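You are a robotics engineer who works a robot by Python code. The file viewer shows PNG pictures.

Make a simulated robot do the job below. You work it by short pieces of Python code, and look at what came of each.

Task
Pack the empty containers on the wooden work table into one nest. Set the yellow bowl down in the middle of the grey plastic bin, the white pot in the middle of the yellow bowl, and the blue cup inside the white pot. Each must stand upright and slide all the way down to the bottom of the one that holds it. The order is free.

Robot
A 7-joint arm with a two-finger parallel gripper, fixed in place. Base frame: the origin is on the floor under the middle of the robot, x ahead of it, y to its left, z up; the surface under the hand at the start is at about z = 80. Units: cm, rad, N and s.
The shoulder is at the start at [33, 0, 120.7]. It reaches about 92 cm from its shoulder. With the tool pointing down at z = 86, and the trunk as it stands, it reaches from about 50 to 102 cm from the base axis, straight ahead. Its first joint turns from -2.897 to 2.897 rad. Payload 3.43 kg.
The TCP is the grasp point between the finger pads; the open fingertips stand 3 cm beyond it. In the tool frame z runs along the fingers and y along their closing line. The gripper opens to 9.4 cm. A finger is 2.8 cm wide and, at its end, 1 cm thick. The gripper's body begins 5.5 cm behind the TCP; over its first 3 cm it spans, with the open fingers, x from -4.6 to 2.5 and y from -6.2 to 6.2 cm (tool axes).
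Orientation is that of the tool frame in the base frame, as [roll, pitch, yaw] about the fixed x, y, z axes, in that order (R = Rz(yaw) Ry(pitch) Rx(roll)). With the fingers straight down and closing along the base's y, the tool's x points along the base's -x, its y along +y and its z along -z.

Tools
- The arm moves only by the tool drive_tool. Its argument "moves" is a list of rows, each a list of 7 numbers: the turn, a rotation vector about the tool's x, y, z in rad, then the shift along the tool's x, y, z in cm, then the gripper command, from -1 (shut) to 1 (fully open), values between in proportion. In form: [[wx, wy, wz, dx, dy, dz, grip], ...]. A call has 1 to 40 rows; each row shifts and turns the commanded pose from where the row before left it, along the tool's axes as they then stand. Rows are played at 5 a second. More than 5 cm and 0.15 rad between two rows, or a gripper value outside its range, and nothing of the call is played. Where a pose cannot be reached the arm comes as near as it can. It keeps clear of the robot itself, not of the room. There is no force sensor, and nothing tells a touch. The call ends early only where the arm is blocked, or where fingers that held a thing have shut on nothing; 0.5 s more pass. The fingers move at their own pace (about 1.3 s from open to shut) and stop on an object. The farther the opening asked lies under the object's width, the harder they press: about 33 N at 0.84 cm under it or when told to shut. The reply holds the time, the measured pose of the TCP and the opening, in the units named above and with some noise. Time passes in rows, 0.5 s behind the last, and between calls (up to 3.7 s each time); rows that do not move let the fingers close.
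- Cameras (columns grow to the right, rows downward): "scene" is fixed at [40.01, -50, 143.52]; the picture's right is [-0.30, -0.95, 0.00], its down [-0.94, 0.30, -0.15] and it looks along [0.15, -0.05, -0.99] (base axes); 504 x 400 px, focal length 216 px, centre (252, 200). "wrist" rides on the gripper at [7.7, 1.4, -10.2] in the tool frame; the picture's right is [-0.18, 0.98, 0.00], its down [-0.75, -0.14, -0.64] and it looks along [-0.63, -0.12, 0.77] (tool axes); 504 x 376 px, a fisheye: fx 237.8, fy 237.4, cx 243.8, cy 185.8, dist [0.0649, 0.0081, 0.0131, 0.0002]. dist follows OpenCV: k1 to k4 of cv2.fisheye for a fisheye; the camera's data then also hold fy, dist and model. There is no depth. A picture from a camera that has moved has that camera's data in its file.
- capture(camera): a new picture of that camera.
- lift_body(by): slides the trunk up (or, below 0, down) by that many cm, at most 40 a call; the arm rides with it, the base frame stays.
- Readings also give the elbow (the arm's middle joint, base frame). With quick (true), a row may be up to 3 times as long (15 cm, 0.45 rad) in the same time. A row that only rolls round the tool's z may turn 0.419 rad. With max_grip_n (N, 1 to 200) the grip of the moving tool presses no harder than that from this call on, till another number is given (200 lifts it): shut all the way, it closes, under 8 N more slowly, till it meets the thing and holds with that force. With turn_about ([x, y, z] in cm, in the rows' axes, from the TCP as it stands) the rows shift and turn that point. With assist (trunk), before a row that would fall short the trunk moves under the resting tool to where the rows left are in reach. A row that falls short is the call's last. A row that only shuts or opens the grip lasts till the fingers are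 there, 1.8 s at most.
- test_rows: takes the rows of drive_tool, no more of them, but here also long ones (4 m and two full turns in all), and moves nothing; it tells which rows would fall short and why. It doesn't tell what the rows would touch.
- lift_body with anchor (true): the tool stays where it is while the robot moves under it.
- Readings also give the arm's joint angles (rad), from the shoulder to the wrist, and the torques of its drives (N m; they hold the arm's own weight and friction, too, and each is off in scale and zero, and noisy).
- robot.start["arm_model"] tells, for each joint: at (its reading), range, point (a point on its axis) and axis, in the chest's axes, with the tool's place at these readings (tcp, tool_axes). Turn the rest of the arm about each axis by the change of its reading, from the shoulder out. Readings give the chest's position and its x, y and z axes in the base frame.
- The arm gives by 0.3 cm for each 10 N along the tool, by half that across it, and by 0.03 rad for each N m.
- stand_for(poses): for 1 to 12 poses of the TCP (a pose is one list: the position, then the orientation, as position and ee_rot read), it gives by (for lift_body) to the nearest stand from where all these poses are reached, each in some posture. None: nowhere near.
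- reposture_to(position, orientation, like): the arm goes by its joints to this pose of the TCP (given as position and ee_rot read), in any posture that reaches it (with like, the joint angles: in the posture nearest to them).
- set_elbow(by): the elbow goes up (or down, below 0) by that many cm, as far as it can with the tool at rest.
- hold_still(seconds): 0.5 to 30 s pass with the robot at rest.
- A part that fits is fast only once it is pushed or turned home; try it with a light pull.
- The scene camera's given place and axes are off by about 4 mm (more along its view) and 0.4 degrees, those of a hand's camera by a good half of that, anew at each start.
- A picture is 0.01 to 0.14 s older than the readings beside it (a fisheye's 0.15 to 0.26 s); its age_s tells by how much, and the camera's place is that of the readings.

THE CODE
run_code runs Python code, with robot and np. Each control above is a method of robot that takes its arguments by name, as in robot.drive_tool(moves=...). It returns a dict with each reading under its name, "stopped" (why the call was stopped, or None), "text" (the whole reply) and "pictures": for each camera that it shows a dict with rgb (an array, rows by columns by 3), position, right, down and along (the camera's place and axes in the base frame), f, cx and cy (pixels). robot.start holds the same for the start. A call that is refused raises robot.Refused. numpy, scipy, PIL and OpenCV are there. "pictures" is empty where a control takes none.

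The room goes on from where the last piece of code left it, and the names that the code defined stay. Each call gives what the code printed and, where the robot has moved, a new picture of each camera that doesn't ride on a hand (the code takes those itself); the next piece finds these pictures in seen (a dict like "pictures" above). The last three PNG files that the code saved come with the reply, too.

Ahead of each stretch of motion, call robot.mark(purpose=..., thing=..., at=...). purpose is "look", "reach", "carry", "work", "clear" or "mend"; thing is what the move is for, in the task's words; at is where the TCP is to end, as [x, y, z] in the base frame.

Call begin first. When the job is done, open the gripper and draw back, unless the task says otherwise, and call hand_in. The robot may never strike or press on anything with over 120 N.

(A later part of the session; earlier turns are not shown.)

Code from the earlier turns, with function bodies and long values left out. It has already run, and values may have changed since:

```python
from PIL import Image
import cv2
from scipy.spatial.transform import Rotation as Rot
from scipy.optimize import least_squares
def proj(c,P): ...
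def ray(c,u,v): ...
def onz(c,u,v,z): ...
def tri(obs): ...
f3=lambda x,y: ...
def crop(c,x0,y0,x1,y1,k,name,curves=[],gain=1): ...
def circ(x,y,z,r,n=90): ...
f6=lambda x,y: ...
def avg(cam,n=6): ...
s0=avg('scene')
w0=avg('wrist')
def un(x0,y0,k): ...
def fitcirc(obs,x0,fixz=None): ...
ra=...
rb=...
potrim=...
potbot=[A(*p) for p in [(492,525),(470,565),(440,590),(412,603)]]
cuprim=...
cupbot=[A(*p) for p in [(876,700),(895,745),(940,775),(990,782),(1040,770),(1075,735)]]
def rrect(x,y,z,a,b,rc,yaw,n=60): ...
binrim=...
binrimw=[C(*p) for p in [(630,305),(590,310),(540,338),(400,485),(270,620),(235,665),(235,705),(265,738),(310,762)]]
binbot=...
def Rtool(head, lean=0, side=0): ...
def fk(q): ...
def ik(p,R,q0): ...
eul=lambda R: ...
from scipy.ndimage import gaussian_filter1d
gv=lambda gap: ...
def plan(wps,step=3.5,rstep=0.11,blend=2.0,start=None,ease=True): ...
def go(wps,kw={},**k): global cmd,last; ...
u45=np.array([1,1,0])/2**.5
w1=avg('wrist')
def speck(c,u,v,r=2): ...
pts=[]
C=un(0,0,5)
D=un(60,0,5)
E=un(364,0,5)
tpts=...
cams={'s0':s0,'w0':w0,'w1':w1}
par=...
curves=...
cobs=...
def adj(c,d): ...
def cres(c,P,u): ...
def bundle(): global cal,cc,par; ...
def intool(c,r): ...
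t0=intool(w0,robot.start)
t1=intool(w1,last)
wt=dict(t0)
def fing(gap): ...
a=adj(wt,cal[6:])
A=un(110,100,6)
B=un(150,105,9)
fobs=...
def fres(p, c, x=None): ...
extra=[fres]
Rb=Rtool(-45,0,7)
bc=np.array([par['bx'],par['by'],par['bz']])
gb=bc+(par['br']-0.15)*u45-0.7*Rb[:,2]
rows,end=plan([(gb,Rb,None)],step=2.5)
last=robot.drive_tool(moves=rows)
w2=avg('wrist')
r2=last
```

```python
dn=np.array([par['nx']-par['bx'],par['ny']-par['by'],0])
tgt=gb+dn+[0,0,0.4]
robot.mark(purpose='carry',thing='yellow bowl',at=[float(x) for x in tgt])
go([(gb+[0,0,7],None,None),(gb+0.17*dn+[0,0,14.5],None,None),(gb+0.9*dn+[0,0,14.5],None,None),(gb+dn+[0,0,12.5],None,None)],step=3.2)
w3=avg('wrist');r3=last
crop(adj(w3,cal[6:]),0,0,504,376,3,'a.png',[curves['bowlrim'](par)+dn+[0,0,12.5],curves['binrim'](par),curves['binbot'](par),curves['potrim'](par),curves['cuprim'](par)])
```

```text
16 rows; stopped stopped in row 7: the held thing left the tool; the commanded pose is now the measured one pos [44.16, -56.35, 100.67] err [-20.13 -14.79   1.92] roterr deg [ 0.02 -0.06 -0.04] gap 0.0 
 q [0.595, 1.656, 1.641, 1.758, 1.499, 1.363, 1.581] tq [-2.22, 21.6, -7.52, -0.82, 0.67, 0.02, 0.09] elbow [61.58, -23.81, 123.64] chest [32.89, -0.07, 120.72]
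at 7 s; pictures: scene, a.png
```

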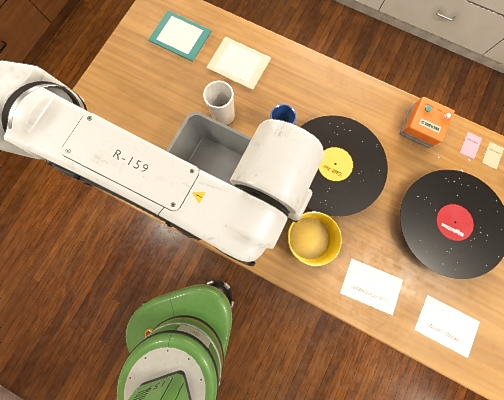

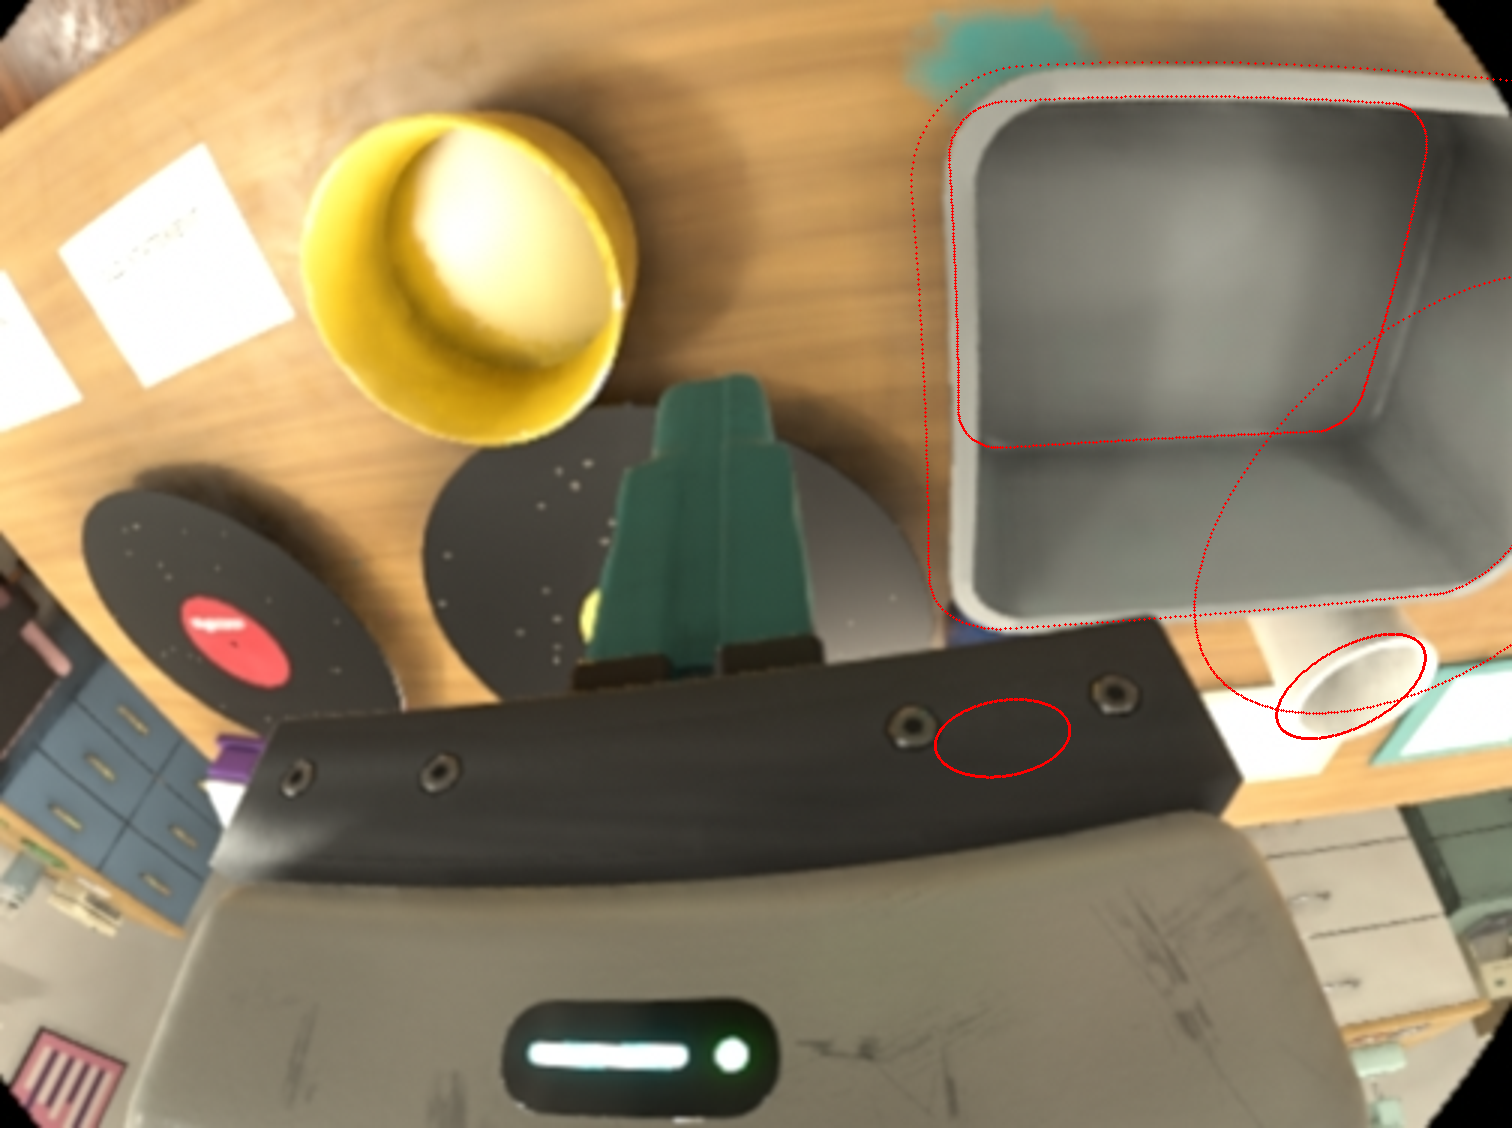

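```python
w3b=avg('wrist');s3=avg('scene');print(w3b['position']-w3['position'],np.abs(w3b['rgb'].astype(float)-w3['rgb']).mean())
crop(adj(w3b,cal[6:]),0,0,504,376,3,'a.png',[curves['bowlrim'](par),curves['binrim'](par),curves['binbot'](par),curves['potrim'](par),curves['cuprim'](par)])
crop(w2,170,80,300,230,9,'b.png',gain=1.4)
crop(s3,275,200,355,280,14,'c.png',gain=.9)
```

```text
[0. 0. 0.] 0.41831834684228303
at 7 s; pictures: a.png, b.png, c.png
```

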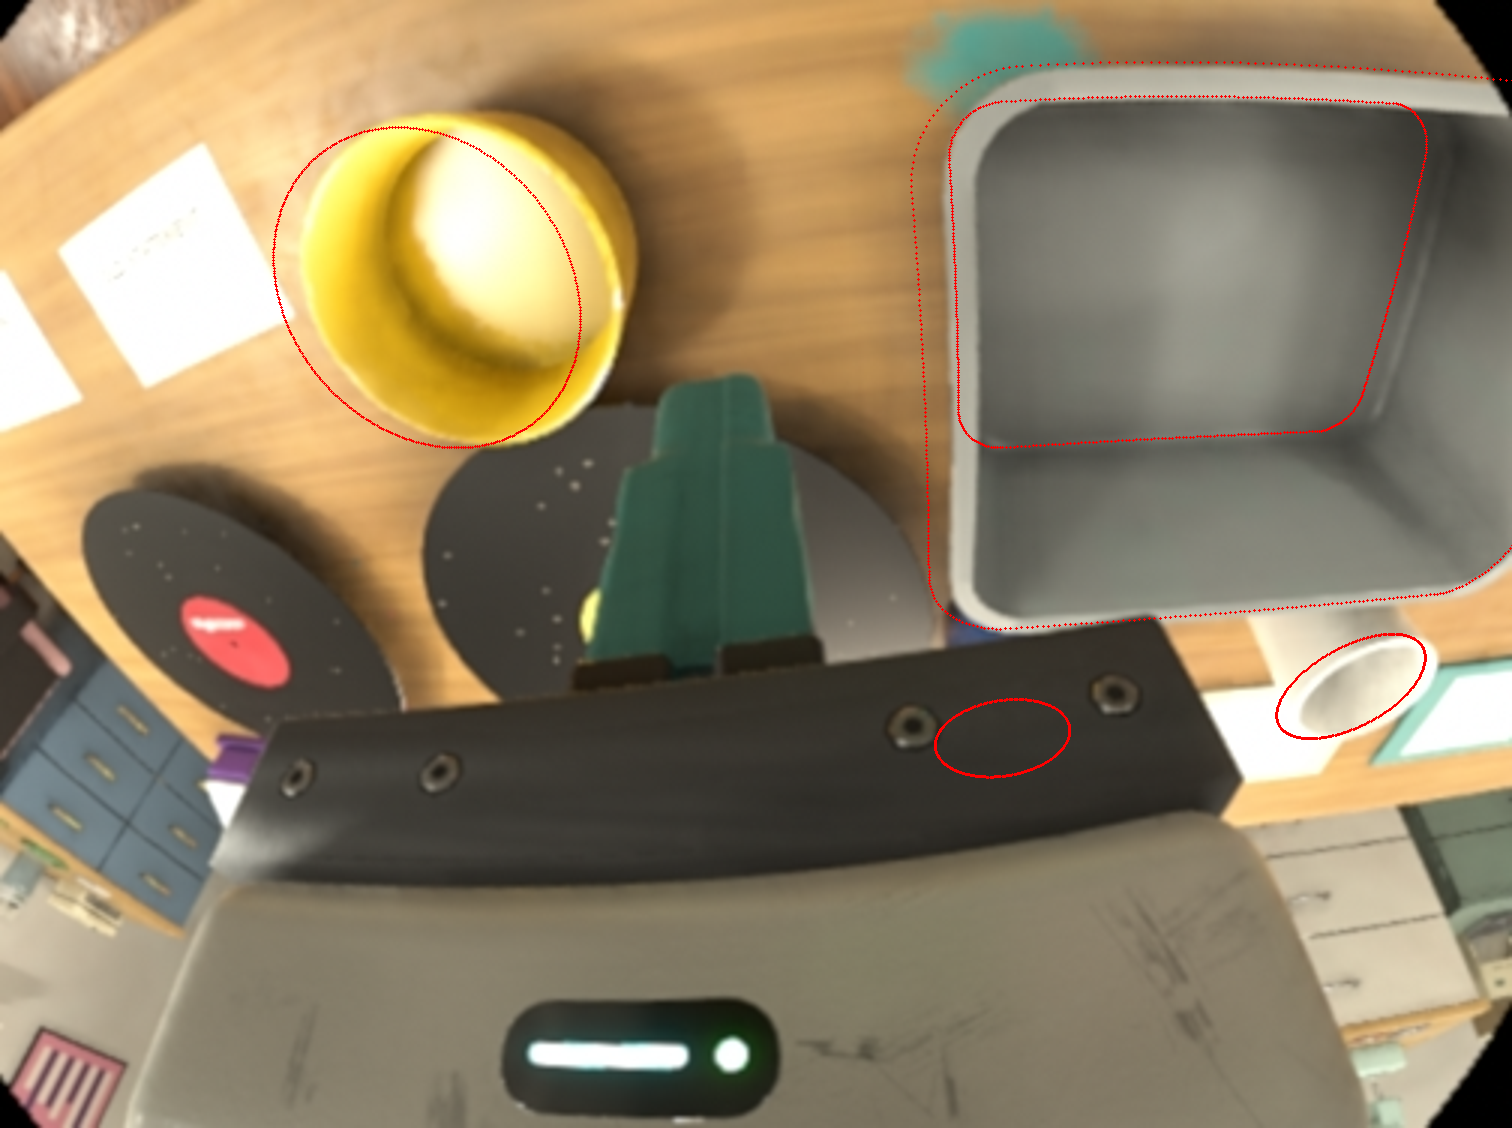

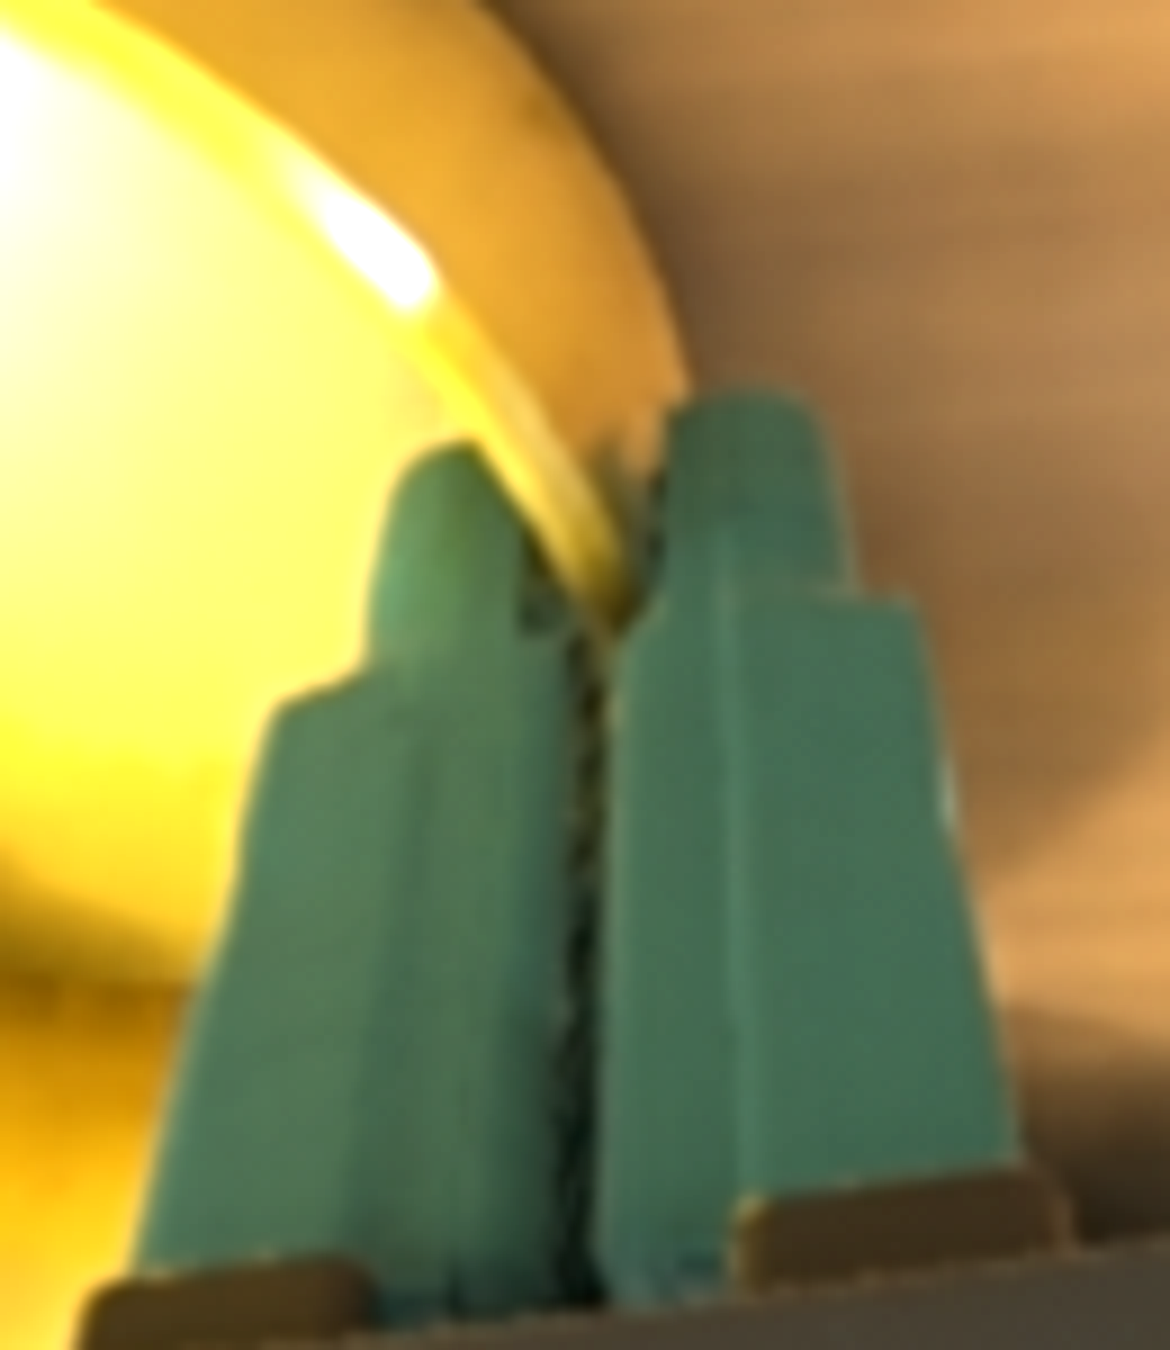

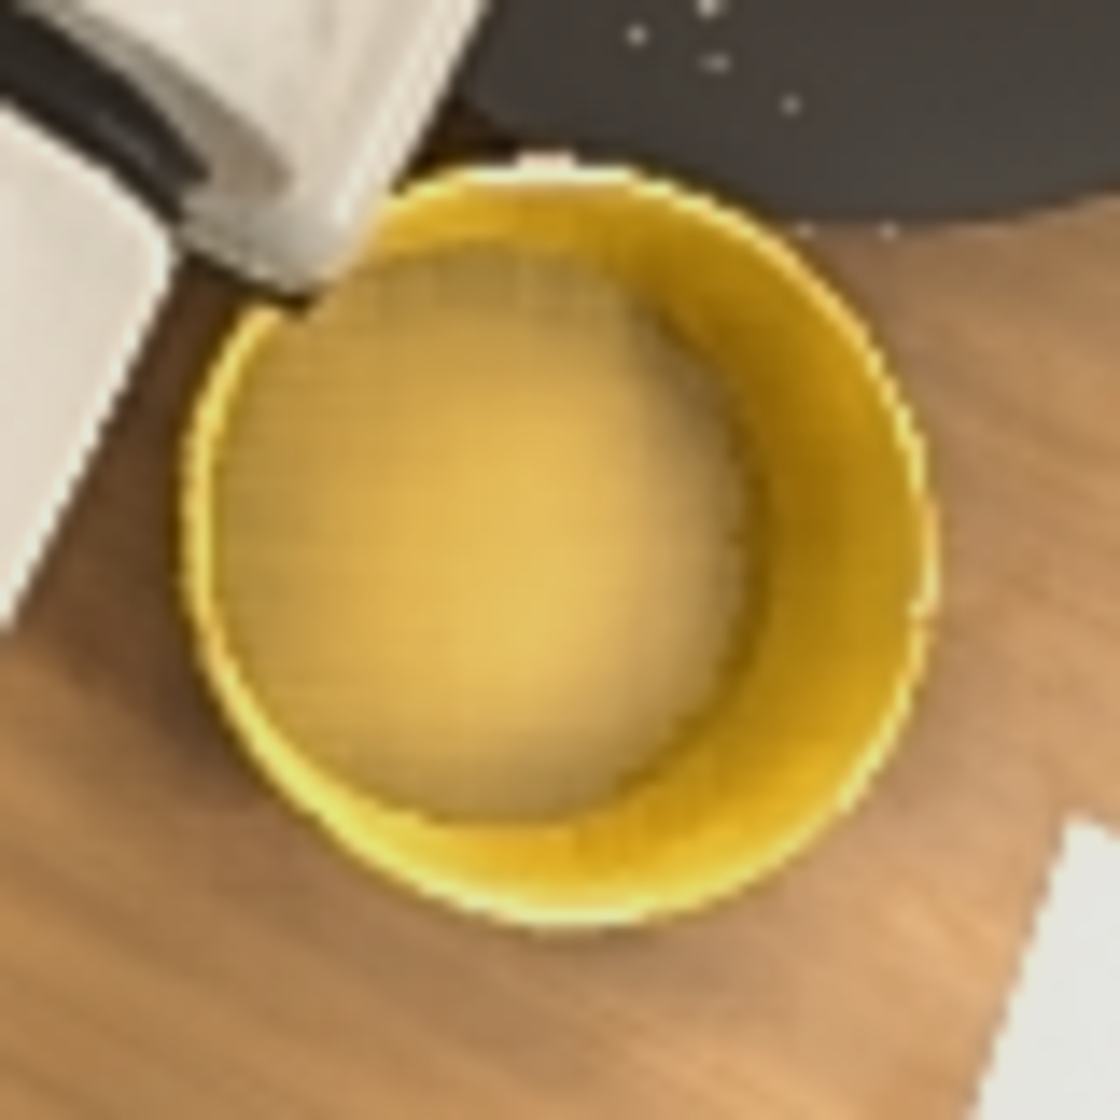

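```python
ct=adj(wt,cal[6:]);print(ct['position'])
for nm,u in [('bar lo L',(283,720)),('bar lo R',(1157,617)),('bar hi L',(215,862)),('bar hi R',(1243,778)),('carrier R',(1212,575)),('carrier R2',(1285,732)),('carrier L',(240,748)),('hous R',(1245,830)),('hous L',(225,897)),('hous R2',(1365,1110)),('hous L2',(130,1120))]:
    d=ray(ct,*f3(*u));print(nm,[ct['position']+d*(x-ct['position'][0])/d[0] for x in (2.0,2.5,3.0)],ct['position']+d*(-5.5-ct['position'][2])/d[2])
A=un(275,200,14)
rim3=[A(*p) for p in [(180,530),(200,400),(245,310),(430,178),(550,158),(680,183),(800,255),(895,380),(940,550),(915,700),(830,830),(700,910),(570,932),(430,898),(300,810),(210,670)]]
sc=cc['s0']
f_old=fitcirc([(sc,ra)],[33,-65,par['bz'],7],fixz=par['bz']);f_new=fitcirc([(sc,rim3)],[33,-65,par['bz'],7],fixz=par['bz']);print(f_old,f_new)
R0=np.diag([-1.,1,-1]);p0=np.array([30.75,-57.85,113.68])
def box(x0,x1,y0,y1,z): return np.r_[np.linspace([x0,y0,z],[x1,y0,z],25),np.linspace([x1,y0,z],[x1,y1,z],25),np.linspace([x1,y1,z],[x0,y1,z],25),np.linspace([x0,y1,z],[x0,y0,z],25)]
crop(sc,270,235,440,375,8,'a.png',[box(-4.6,2.5,-6.2,6.2,-5.5)@R0.T+p0]+[f@R0.T+p0 for f in fing(9.42)],gain=1.2)
crop(adj(w2,cal[6:]),40,40,270,250,6,'b.png',[curves['bowlbot'](par),circ(par['bx'],par['by'],80.55,6.0),circ(par['bx'],par['by'],par['bz'],par['br']-.4)])
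```

```text
[  7.43   1.6  -10.03]
bar lo L [array([ 2.  , -5.12, -5.31]), array([ 2.5 , -4.5 , -5.74]), array([ 3.  , -3.88, -6.18])] [ 2.22 -4.85 -5.5 ]
bar lo R [array([ 2.  ,  5.01, -5.36]), array([ 2.5 ,  4.7 , -5.79]), array([ 3.  ,  4.38, -6.22])] [ 2.16  4.91 -5.5 ]
bar hi L [array([ 2.  , -5.14, -7.31]), array([ 2.5 , -4.52, -7.56]), array([ 3.  , -3.9 , -7.81])] [-1.6  -9.61 -5.5 ]
bar hi R [array([ 2.  ,  5.  , -7.34]), array([ 2.5 ,  4.69, -7.59]), array([ 3.  ,  4.37, -7.83])] [-1.7   7.32 -5.5 ]
carrier R [array([ 2.  ,  5.91, -4.91]), array([ 2.5 ,  5.51, -5.38]), array([ 3.  ,  5.12, -5.85])] [ 2.63  5.41 -5.5 ]
carrier R2 [array([ 2.  ,  5.62, -6.99]), array([ 2.5 ,  5.25, -7.27]), array([ 3.  ,  4.88, -7.55])] [-0.66  7.6  -5.5 ]
carrier L [array([ 2.  , -5.64, -5.72]), array([ 2.5 , -4.98, -6.12]), array([ 3.  , -4.31, -6.52])] [ 1.72 -6.02 -5.5 ]
hous R [array([ 2. ,  4.8, -7.8]), array([ 2.5 ,  4.5 , -8.01]), array([ 3.  ,  4.21, -8.21])] [-3.61  8.1  -5.5 ]
hous L [array([ 2.  , -4.76, -7.71]), array([ 2.5 , -4.17, -7.92]), array([ 3.  , -3.59, -8.13])] [ -3.15 -10.79  -5.5 ]
hous R2 [array([  2.  ,   4.8 , -10.04]), array([  2.5 ,   4.51, -10.04]), array([  3.  ,   4.21, -10.03])] [ 5108.25 -3013.53    -5.5 ]
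hous L2 [array([  2.  ,  -4.88, -10.01]), array([  2.5 ,  -4.28, -10.02]), array([  3.  ,  -3.69, -10.02])] [-1453.29 -1741.28    -5.5 ]
(array([ 33.19, -65.7 ,  85.56,   7.11]), np.float64(0.18942241459899736)) (array([ 33.83, -65.03,  85.56,   7.09]), np.float64(0.11948780949398155))
at 7 s; pictures: a.png, b.png
```

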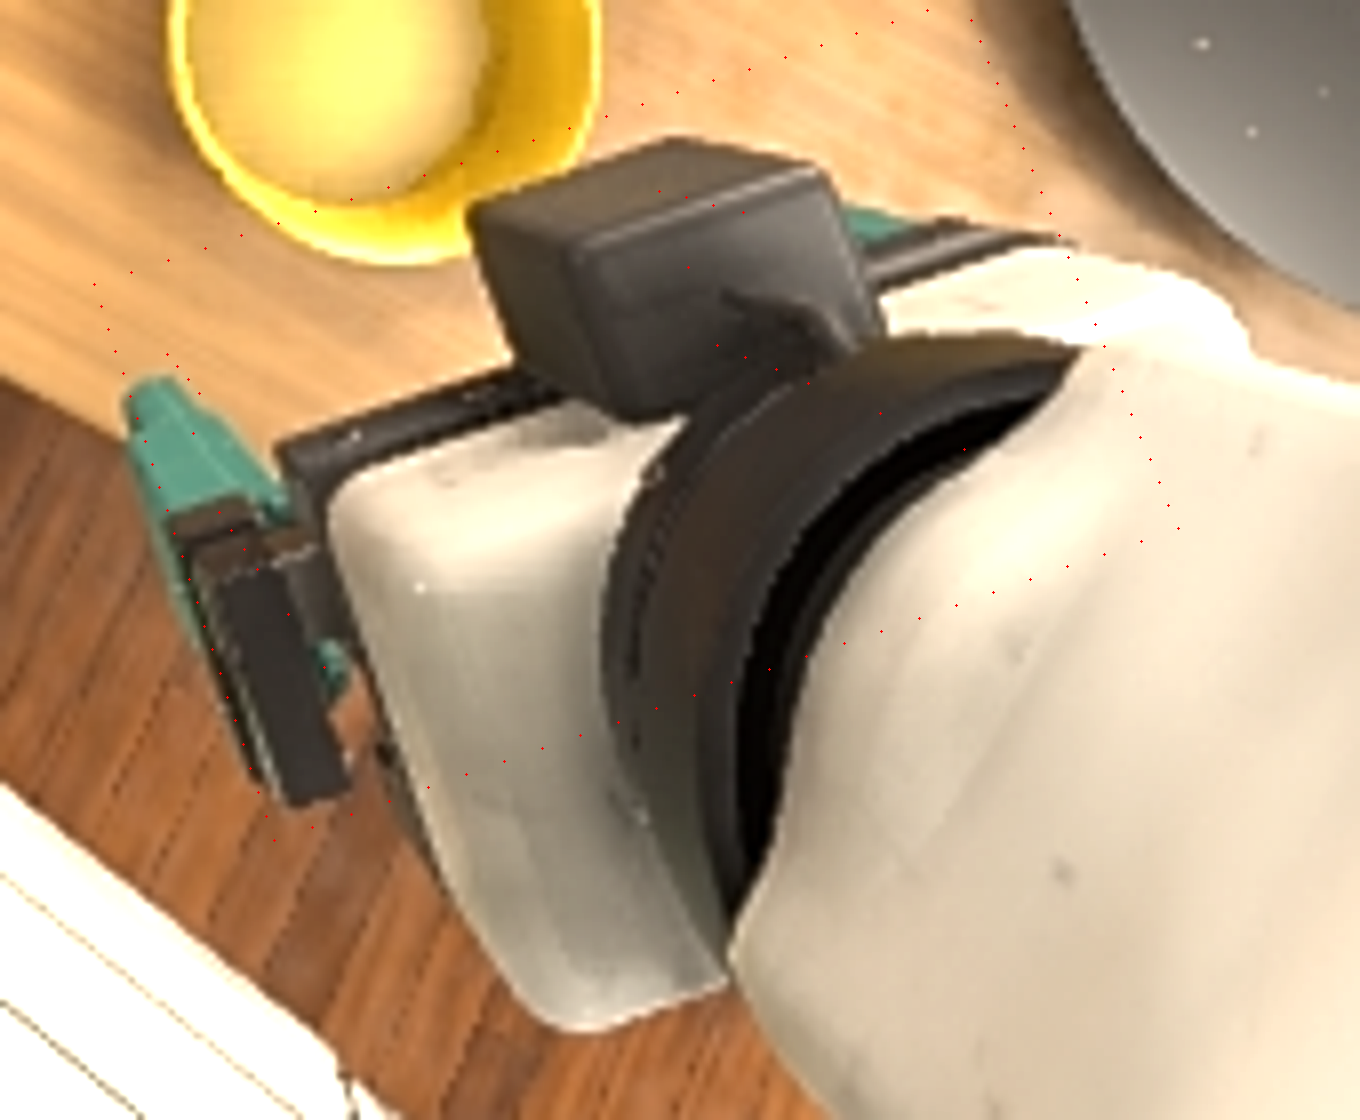

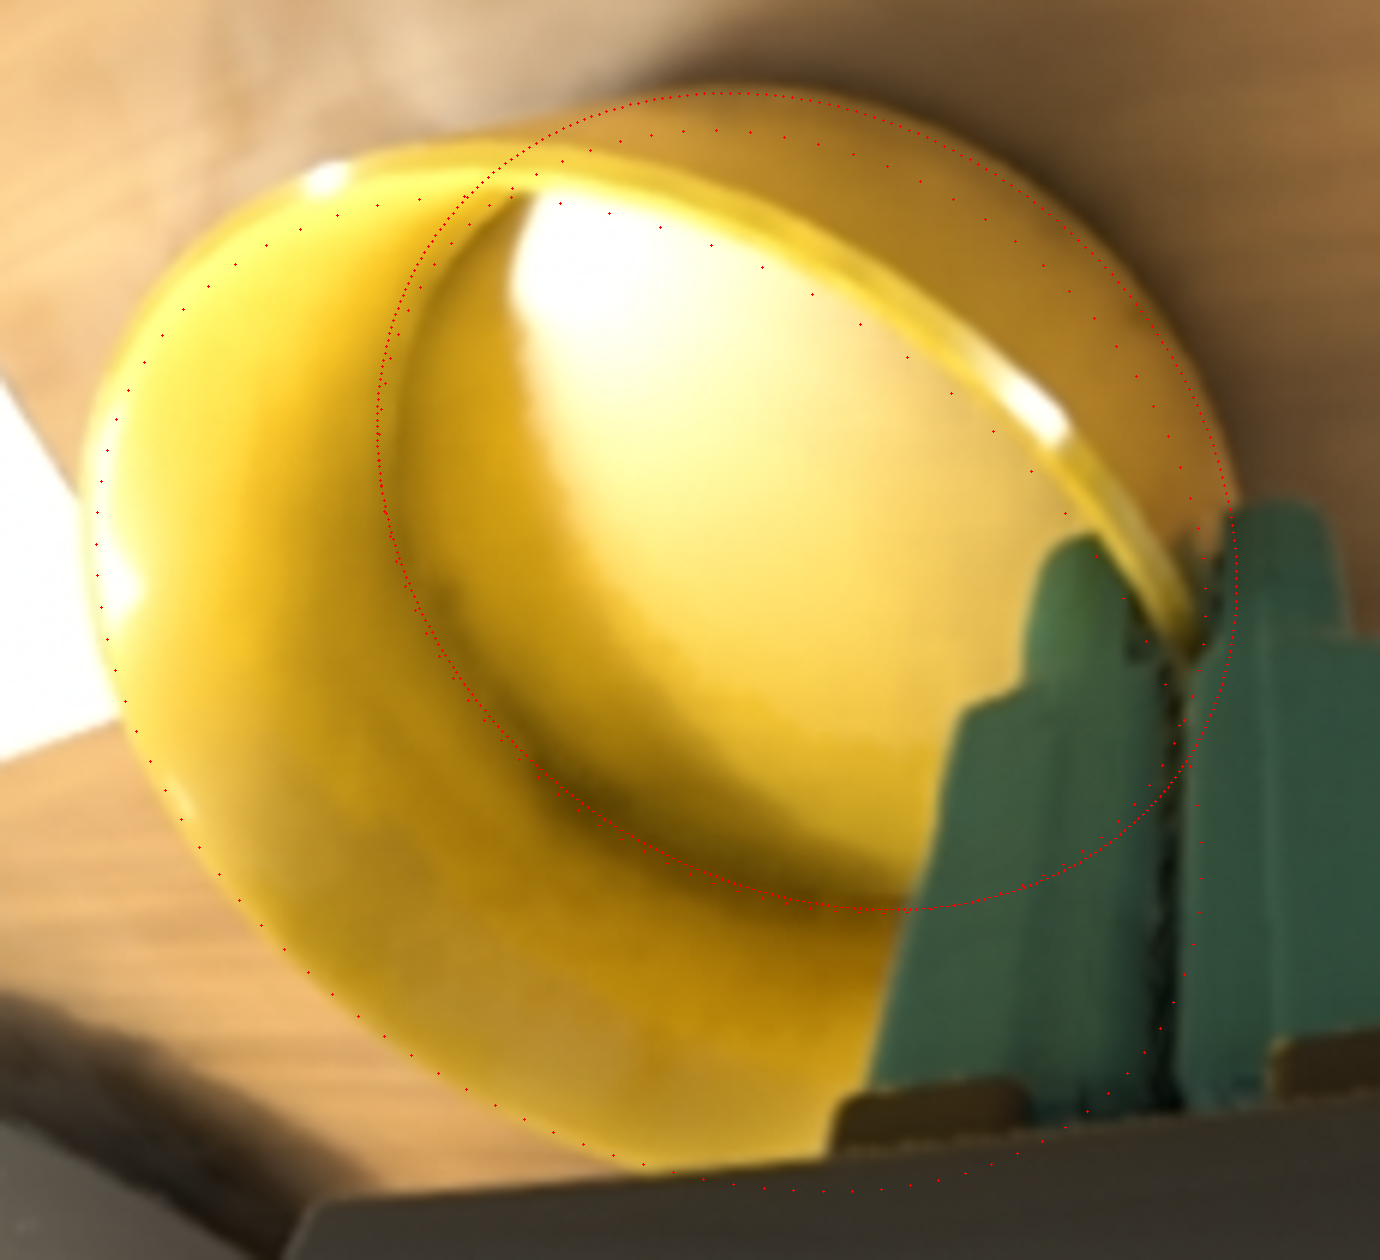

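```python
def tcp_from_cam(c):
    Mt=np.c_[wt['right'],wt['down'],wt['along']];Mb=np.c_[c['right'],c['down'],c['along']]
    U,_,V=np.linalg.svd(Mb@Mt.T);R=U@V;return c['position']-R@wt['position'],R
print(tcp_from_cam(w3b)[0],r3['position'],fk(r3['joint angles'])[0], tcp_from_cam(w2)[0],r2['position'],fk(r2['joint angles'])[0],gb)
cmd={'p':(np.array(r3['position'])+tcp_from_cam(w3b)[0])/2,'R':Rb,'g':gv(3.4)}
hd=-12;Rb=Rtool(hd,0,7);ub=np.array([np.cos(np.radians(hd+90)),np.sin(np.radians(hd+90)),0])
bc=np.array([33.82,-65.05,par['bz']])
gb=bc+(par['br']-0.17)*ub+1.4*Rb[:,2];print(gb)
robot.mark(purpose='mend',thing='yellow bowl',at=[float(x) for x in gb])
rows,end=plan([(gb-8*Rb[:,2],Rb,None),(gb,Rb,None)],step=2.2,rstep=.1,blend=1.2)
last=robot.drive_tool(moves=rows);cmd=end;print(len(rows),last['text'])
w4=avg('wrist');r4=last
crop(adj(w4,cal[6:]),0,0,504,376,3,'a.png',[circ(*bc,par['br'],200),circ(bc[0],bc[1],par['zt'],par['bbr'])])
```

```text
[ 44.12 -56.08 100.75] [44.16, -56.35, 100.67] [ 43.93 -56.22 100.79] [ 38.03 -60.88  86.37] [38.11, -60.85, 86.42] [ 38.12 -60.88  86.53] [ 38.1  -60.8   86.25]
[ 35.21 -58.5   84.17]
11 time_s: 9.5
position: [35.26, -58.35, 84.2]
ee_rot: [-3.021, -0.003, 2.932]
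finger_gap: 3.4
joint angles: [0.827, 1.429, 1.883, 1.632, 1.824, 1.18, 0.815]
joint torques: [-2.55, 21.6, -6.84, 0.31, 0.93, -0.05, 0.07]
elbow: [54.9, -29.09, 114.36]
joints allow a turn about the tool's z of: [2.094, -4.363]
trunk travel left (down, up): [-40.2, 20.8]
chest position: [32.9, -0.05, 120.72]
chest axes: [[1.0, 0.0, -0.0001], [0.0, 1.0, 0.0001], [0.0001, -0.0001, 1.0]]
at 9 s; pictures: scene, a.png
```

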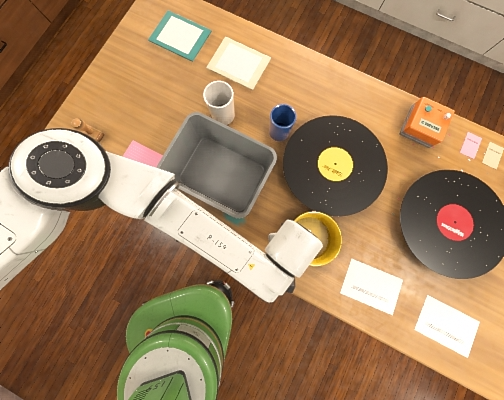

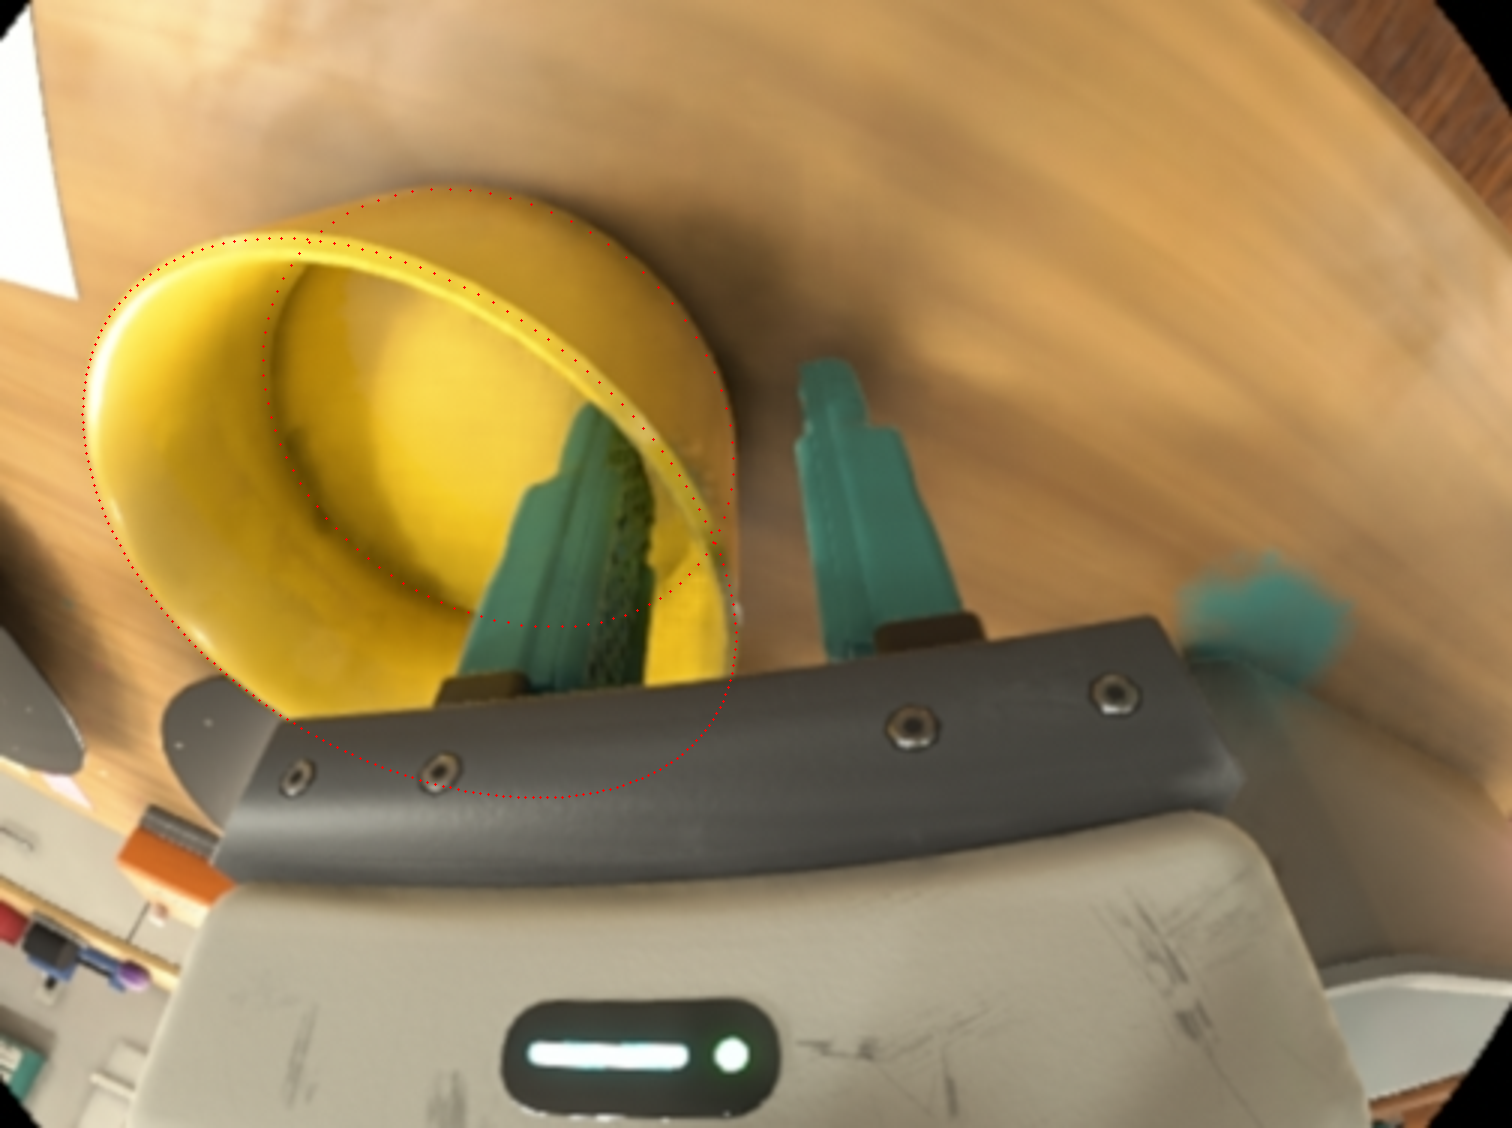

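```python
last=robot.drive_tool(moves=[[0,0,0,0,0,0,-1]]);cmd['g']=-1;print(last['finger_gap'],last['joint torques'],last['position'])
w5=avg('wrist');r5=last
dn=np.array([par['nx']-bc[0],par['ny']-bc[1],0])
robot.mark(purpose='carry',thing='yellow bowl',at=[float(x) for x in gb+dn+[0,0,.4]])
go([(gb+[0,0,3.5],None,None)],step=1.0)
w6=avg('wrist');r6=last
crop(adj(w5,cal[6:]),0,30,330,270,4,'a.png',[circ(*bc,par['br'],200),circ(bc[0],bc[1],par['zt'],par['bbr'])])
crop(adj(w6,cal[6:]),0,30,330,270,4,'b.png',[circ(*bc,par['br'],200)+[0,0,3.5],circ(bc[0],bc[1],par['zt']+3.5,par['bbr'])])
```

```text
0.87 [-1.73, 21.31, -6.75, 0.92, 0.78, 0.02, 0.16] [35.3, -58.38, 84.17]
6 rows; stopped None pos [35.3, -58.4, 87.65] err [ 0.09  0.1  -0.02] roterr deg [ 0.14  0.21 -0.13] gap 0.86 
 q [0.81, 1.482, 1.843, 1.682, 1.78, 1.22, 0.803] tq [-1.95, 23.22, -8.07, 0.22, 1.02, -0.05, 0.05] elbow [55.85, -29.07, 116.34] chest [32.9, -0.06, 120.72]
at 12 s; pictures: scene, a.png, b.png
```

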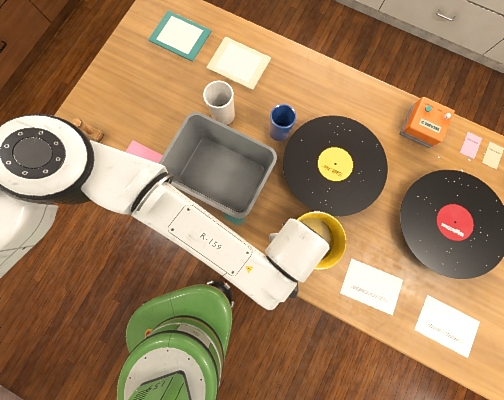

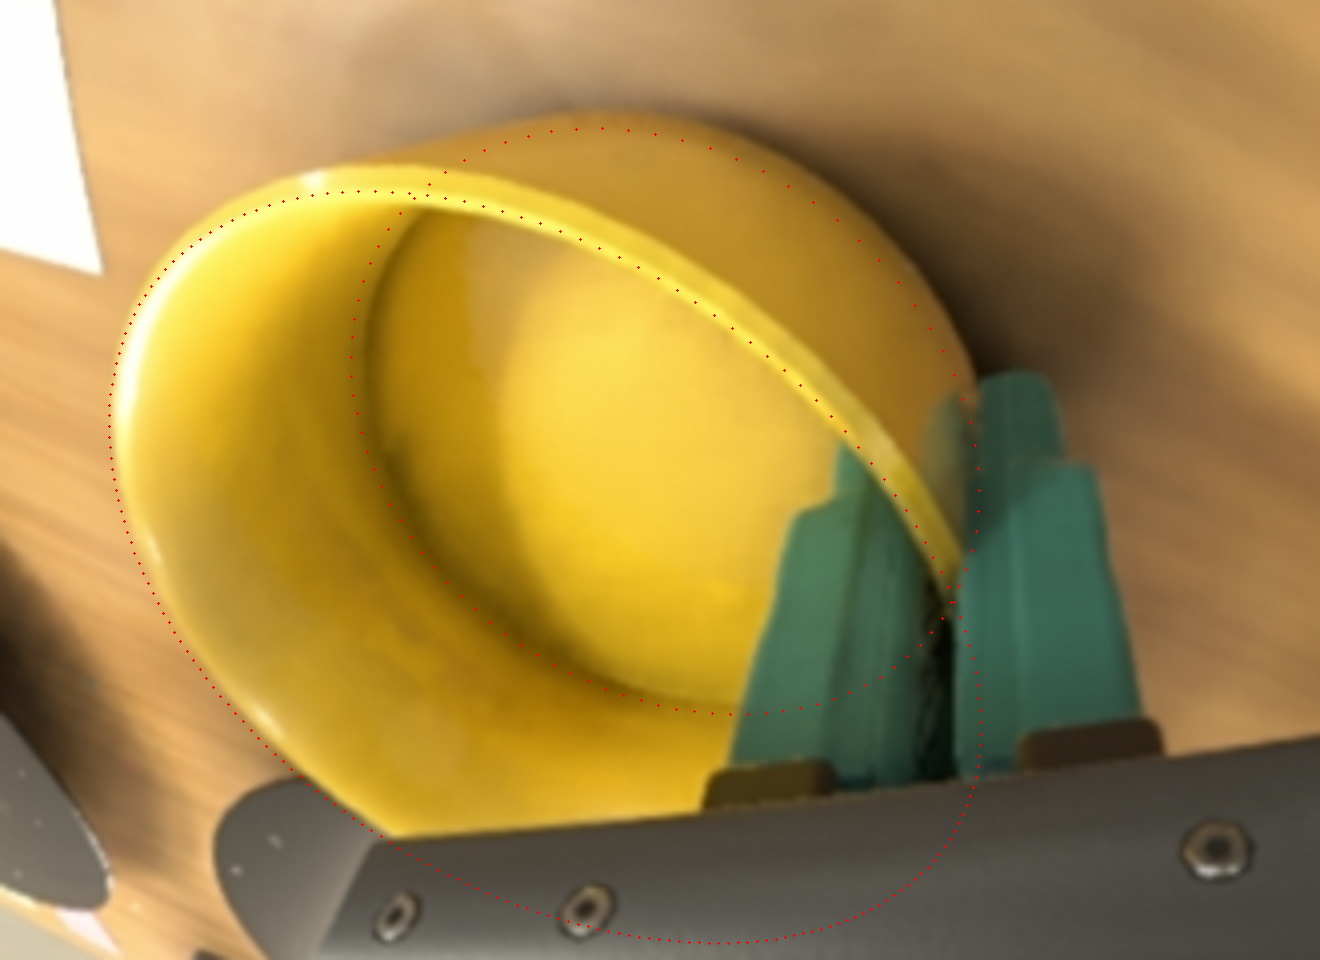

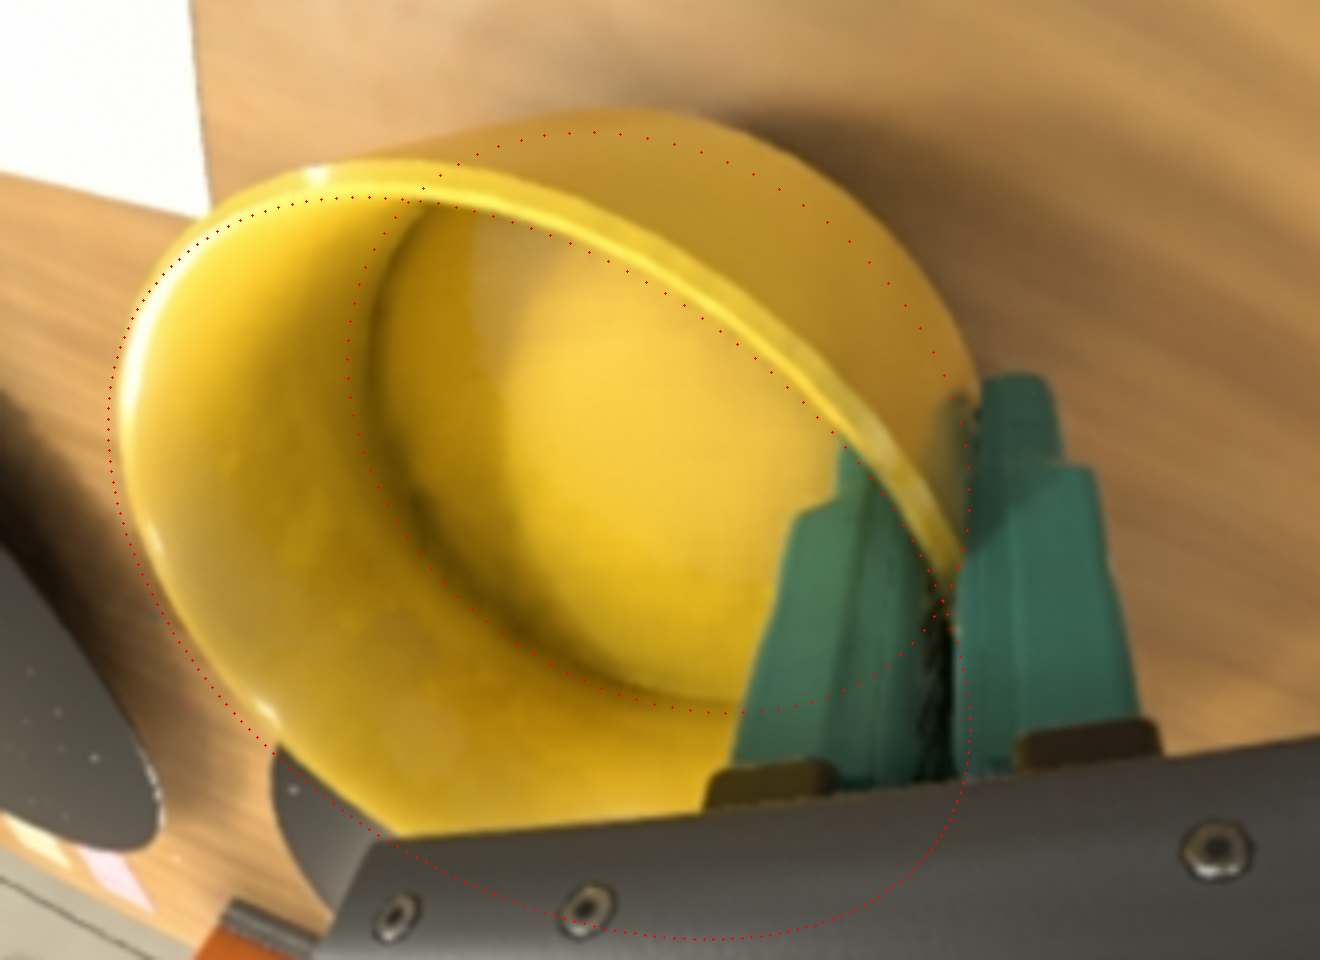

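```python
rows,end=plan([(gb+0.02*dn+[0,0,8],None,None),(gb+0.17*dn+[0,0,13.8],None,None),(gb+0.9*dn+[0,0,13.8],None,None),(gb+dn+[0,0,12],None,None)],step=2.5)
rows.append([0,0,0,0,0,0,-1])
last=robot.drive_tool(moves=rows);cmd=end;print(len(rows),last['stopped'],end['p'],last['text'])
w7=avg('wrist');r7=last
crop(adj(w7,cal[6:]),0,0,504,376,3,'a.png',[circ(*bc,par['br'],100)+dn+[0,0,12],curves['binrim'](par),curves['binbot'](par),curves['potrim'](par)[::4],curves['cuprim'](par)[::4]])
```

```text
19 None [ 60.76 -39.94  96.17] time_s: 16.8
position: [60.87, -39.97, 96.32]
ee_rot: [-3.017, -0.004, 2.934]
finger_gap: 0.86
joint angles: [0.028, 1.628, 1.754, 2.108, 1.658, 1.267, 1.204]
joint torques: [-1.59, 19.16, -7.99, -0.61, 1.06, -0.12, 0.07]
elbow: [70.18, -4.64, 122.72]
joints allow a turn about the tool's z of: [1.745, -4.189]
trunk travel left (down, up): [-40.2, 20.8]
chest position: [33.04, 0.03, 121.21]
chest axes: [[1.0, 0.0, -0.0002], [0.0, 1.0, 0.0001], [0.0002, -0.0001, 1.0]]
at 17 s; pictures: scene, a.png
```

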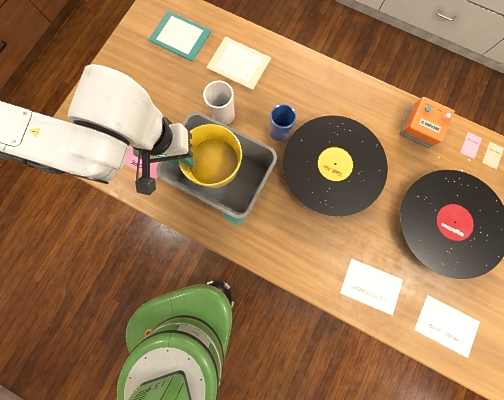

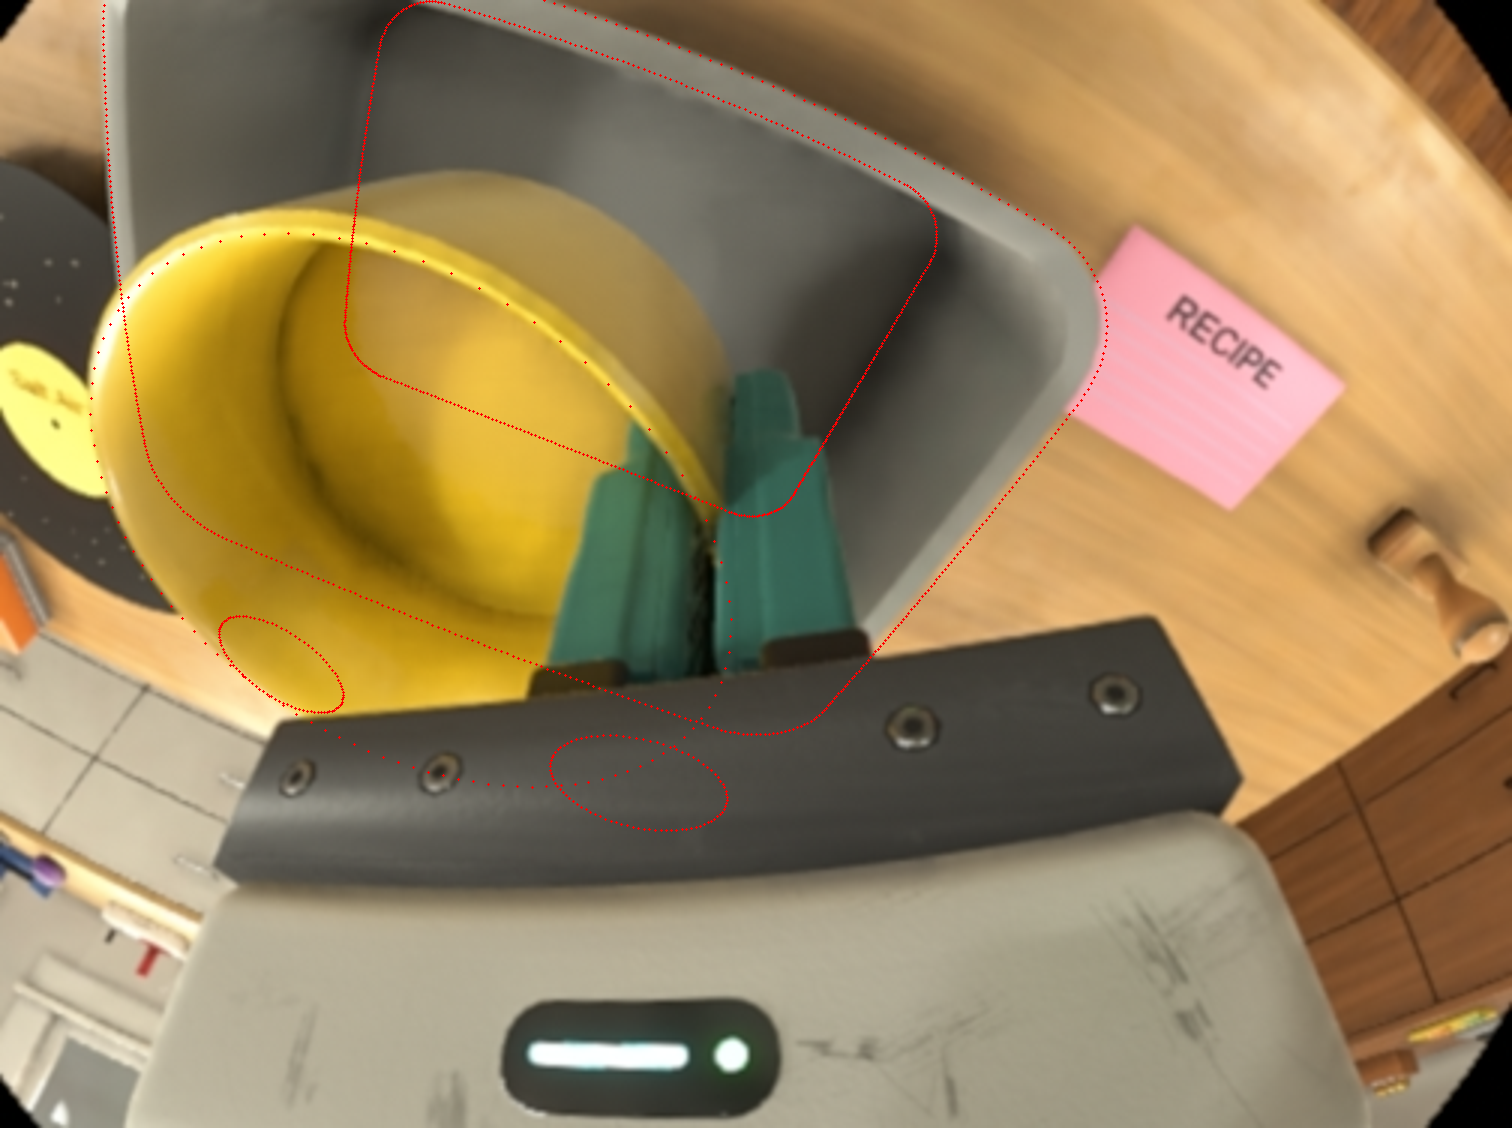

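```python
def edgefit(c,P,search=3,chan=None,mask=None,thr=6):
    # subpixel strongest colour edge along the normals of a projected curve
    from scipy.ndimage import map_coordinates
    q=proj(c,P);t=np.roll(q,-1,0)-np.roll(q,1,0);n=np.c_[t[:,1],-t[:,0]];n/=np.linalg.norm(n,axis=1)[:,None]
    im=c['rgb'].astype(float);ss=np.arange(-search,search+.01,.1);out=[]
    for i in range(len(q)):
        if not(3<q[i,0]<im.shape[1]-4 and 3<q[i,1]<im.shape[0]-4) or (mask and not mask(*q[i])): continue
        smp=lambda o:np.array([map_coordinates(im[...,k],[q[i,1]+(ss+o)*n[i,1],q[i,0]+(ss+o)*n[i,0]],order=1) for k in range(3)])
        g=gaussian_filter1d(np.linalg.norm(smp(.7)-smp(-.7),axis=0),3);j=g.argmax()
        if g[j]>thr and 0<j<len(ss)-1: out.append(q[i]+ss[j]*n[i])
    return np.array(out)
def show(c,x0,y0,x1,y1,k,name,sets,curves_=[],gain=1):
    crop(c,x0,y0,x1,y1,k,name,curves_,gain);im=np.array(Image.open(name))
    for u in sets:
        for p in (np.array(u)-[x0,y0]+.5)*k-.5: cv2.circle(im,(int(round(p[0])),int(round(p[1]))),2,(0,255,0),-1)
    Image.fromarray(im).save(name)
c7=adj(w7,cal[6:]);s7=avg('scene');cs7=adj(s7,cal[:6])
Rn=Rot.from_euler('z',par['nyaw']).as_matrix();nc=np.array([par['nx'],par['ny'],0])
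for u in [(125,20),(132,220),(520,33),(750,117),(960,213),(1063,330),(1040,395),(950,510),(862,618),(103,20),(1065,415),(875,645),(750,77)]:
    print(u,Rn.T@(onz(c7,*f3(*u),par['nz'])-nc))
rim7=[f3(*u) for u in [(92,400),(100,330),(135,270),(200,226),(300,208),(400,226),(500,272),(600,350),(680,445),(110,500),(160,590),(220,660)]]
bot7=[f3(*u) for u in [(470,171),(540,183),(610,218),(670,270),(712,330)]]
def bowlm(p): 
    R=Rot.from_rotvec([p[3],p[4],0]).as_matrix();return circ(0,0,par['bz']-par['zt'],par['br']+.03,360)@R.T+p[:3],circ(0,0,0,par['bbr']+.03,360)@R.T+p[:3]
x0=np.r_[bc[:2]+dn[:2],par['zt']+12,0,0]
r=least_squares(lambda p:cres(c7,bowlm(p)[0],rim7)+cres(c7,bowlm(p)[1],bot7),x0);print(x0,r.x[:3],np.degrees(r.x[3:]),np.std(r.fun))
print('tcp',tcp_from_cam(w7)[0])
crop(cs7,130,100,290,230,8,'a.png',[bowlm(r.x)[0][::4]])
tgt=gb+dn+[0,0,.35]
for v in [(2.2,4.9,-5.5),(-2.2,4.9,-5.5),(2.2,4.9,-6.7),(-2.2,4.9,-6.7),(-4.6,1.7,-6.5),(7.7,1.4,-8)]:print(v,Rn.T@(tgt+Rb@v-nc))
```

```text
(125, 20) [-12.34   7.2   90.6 ]
(132, 220) [-12.34   1.76  90.6 ]
(520, 33) [-1.77  9.24 90.6 ]
(750, 117) [ 3.32  9.28 90.6 ]
(960, 213) [ 8.11  9.37 90.6 ]
(1063, 330) [11.63  8.22 90.6 ]
(1040, 395) [12.14  6.55 90.6 ]
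(950, 510) [12.07  2.54 90.6 ]
(862, 618) [11.99 -2.22 90.6 ]
(103, 20) [-13.12   7.07  90.6 ]
(1065, 415) [13.04  6.41 90.6 ]
(875, 645) [12.96 -3.09 90.6 ]
(750, 77) [ 3.01 10.02 90.6 ]
[ 59.36 -46.49  92.09   0.     0.  ] [ 59.32 -45.95  92.39] [ 1.12 -1.68] 0.6693618304590419
tcp [ 60.75 -39.8   96.37]
(2.2, 4.9, -5.5) [ 9.06  8.5  89.38]
(-2.2, 4.9, -5.5) [11.46  4.81 89.38]
(2.2, 4.9, -6.7) [ 9.18  8.58 90.57]
(-2.2, 4.9, -6.7) [11.58  4.89 90.57]
(-4.6, 1.7, -6.5) [10.2   1.13 90.76]
(7.7, 1.4, -8) [ 3.41 11.39 92.29]
at 17 s; pictures: a.png
```

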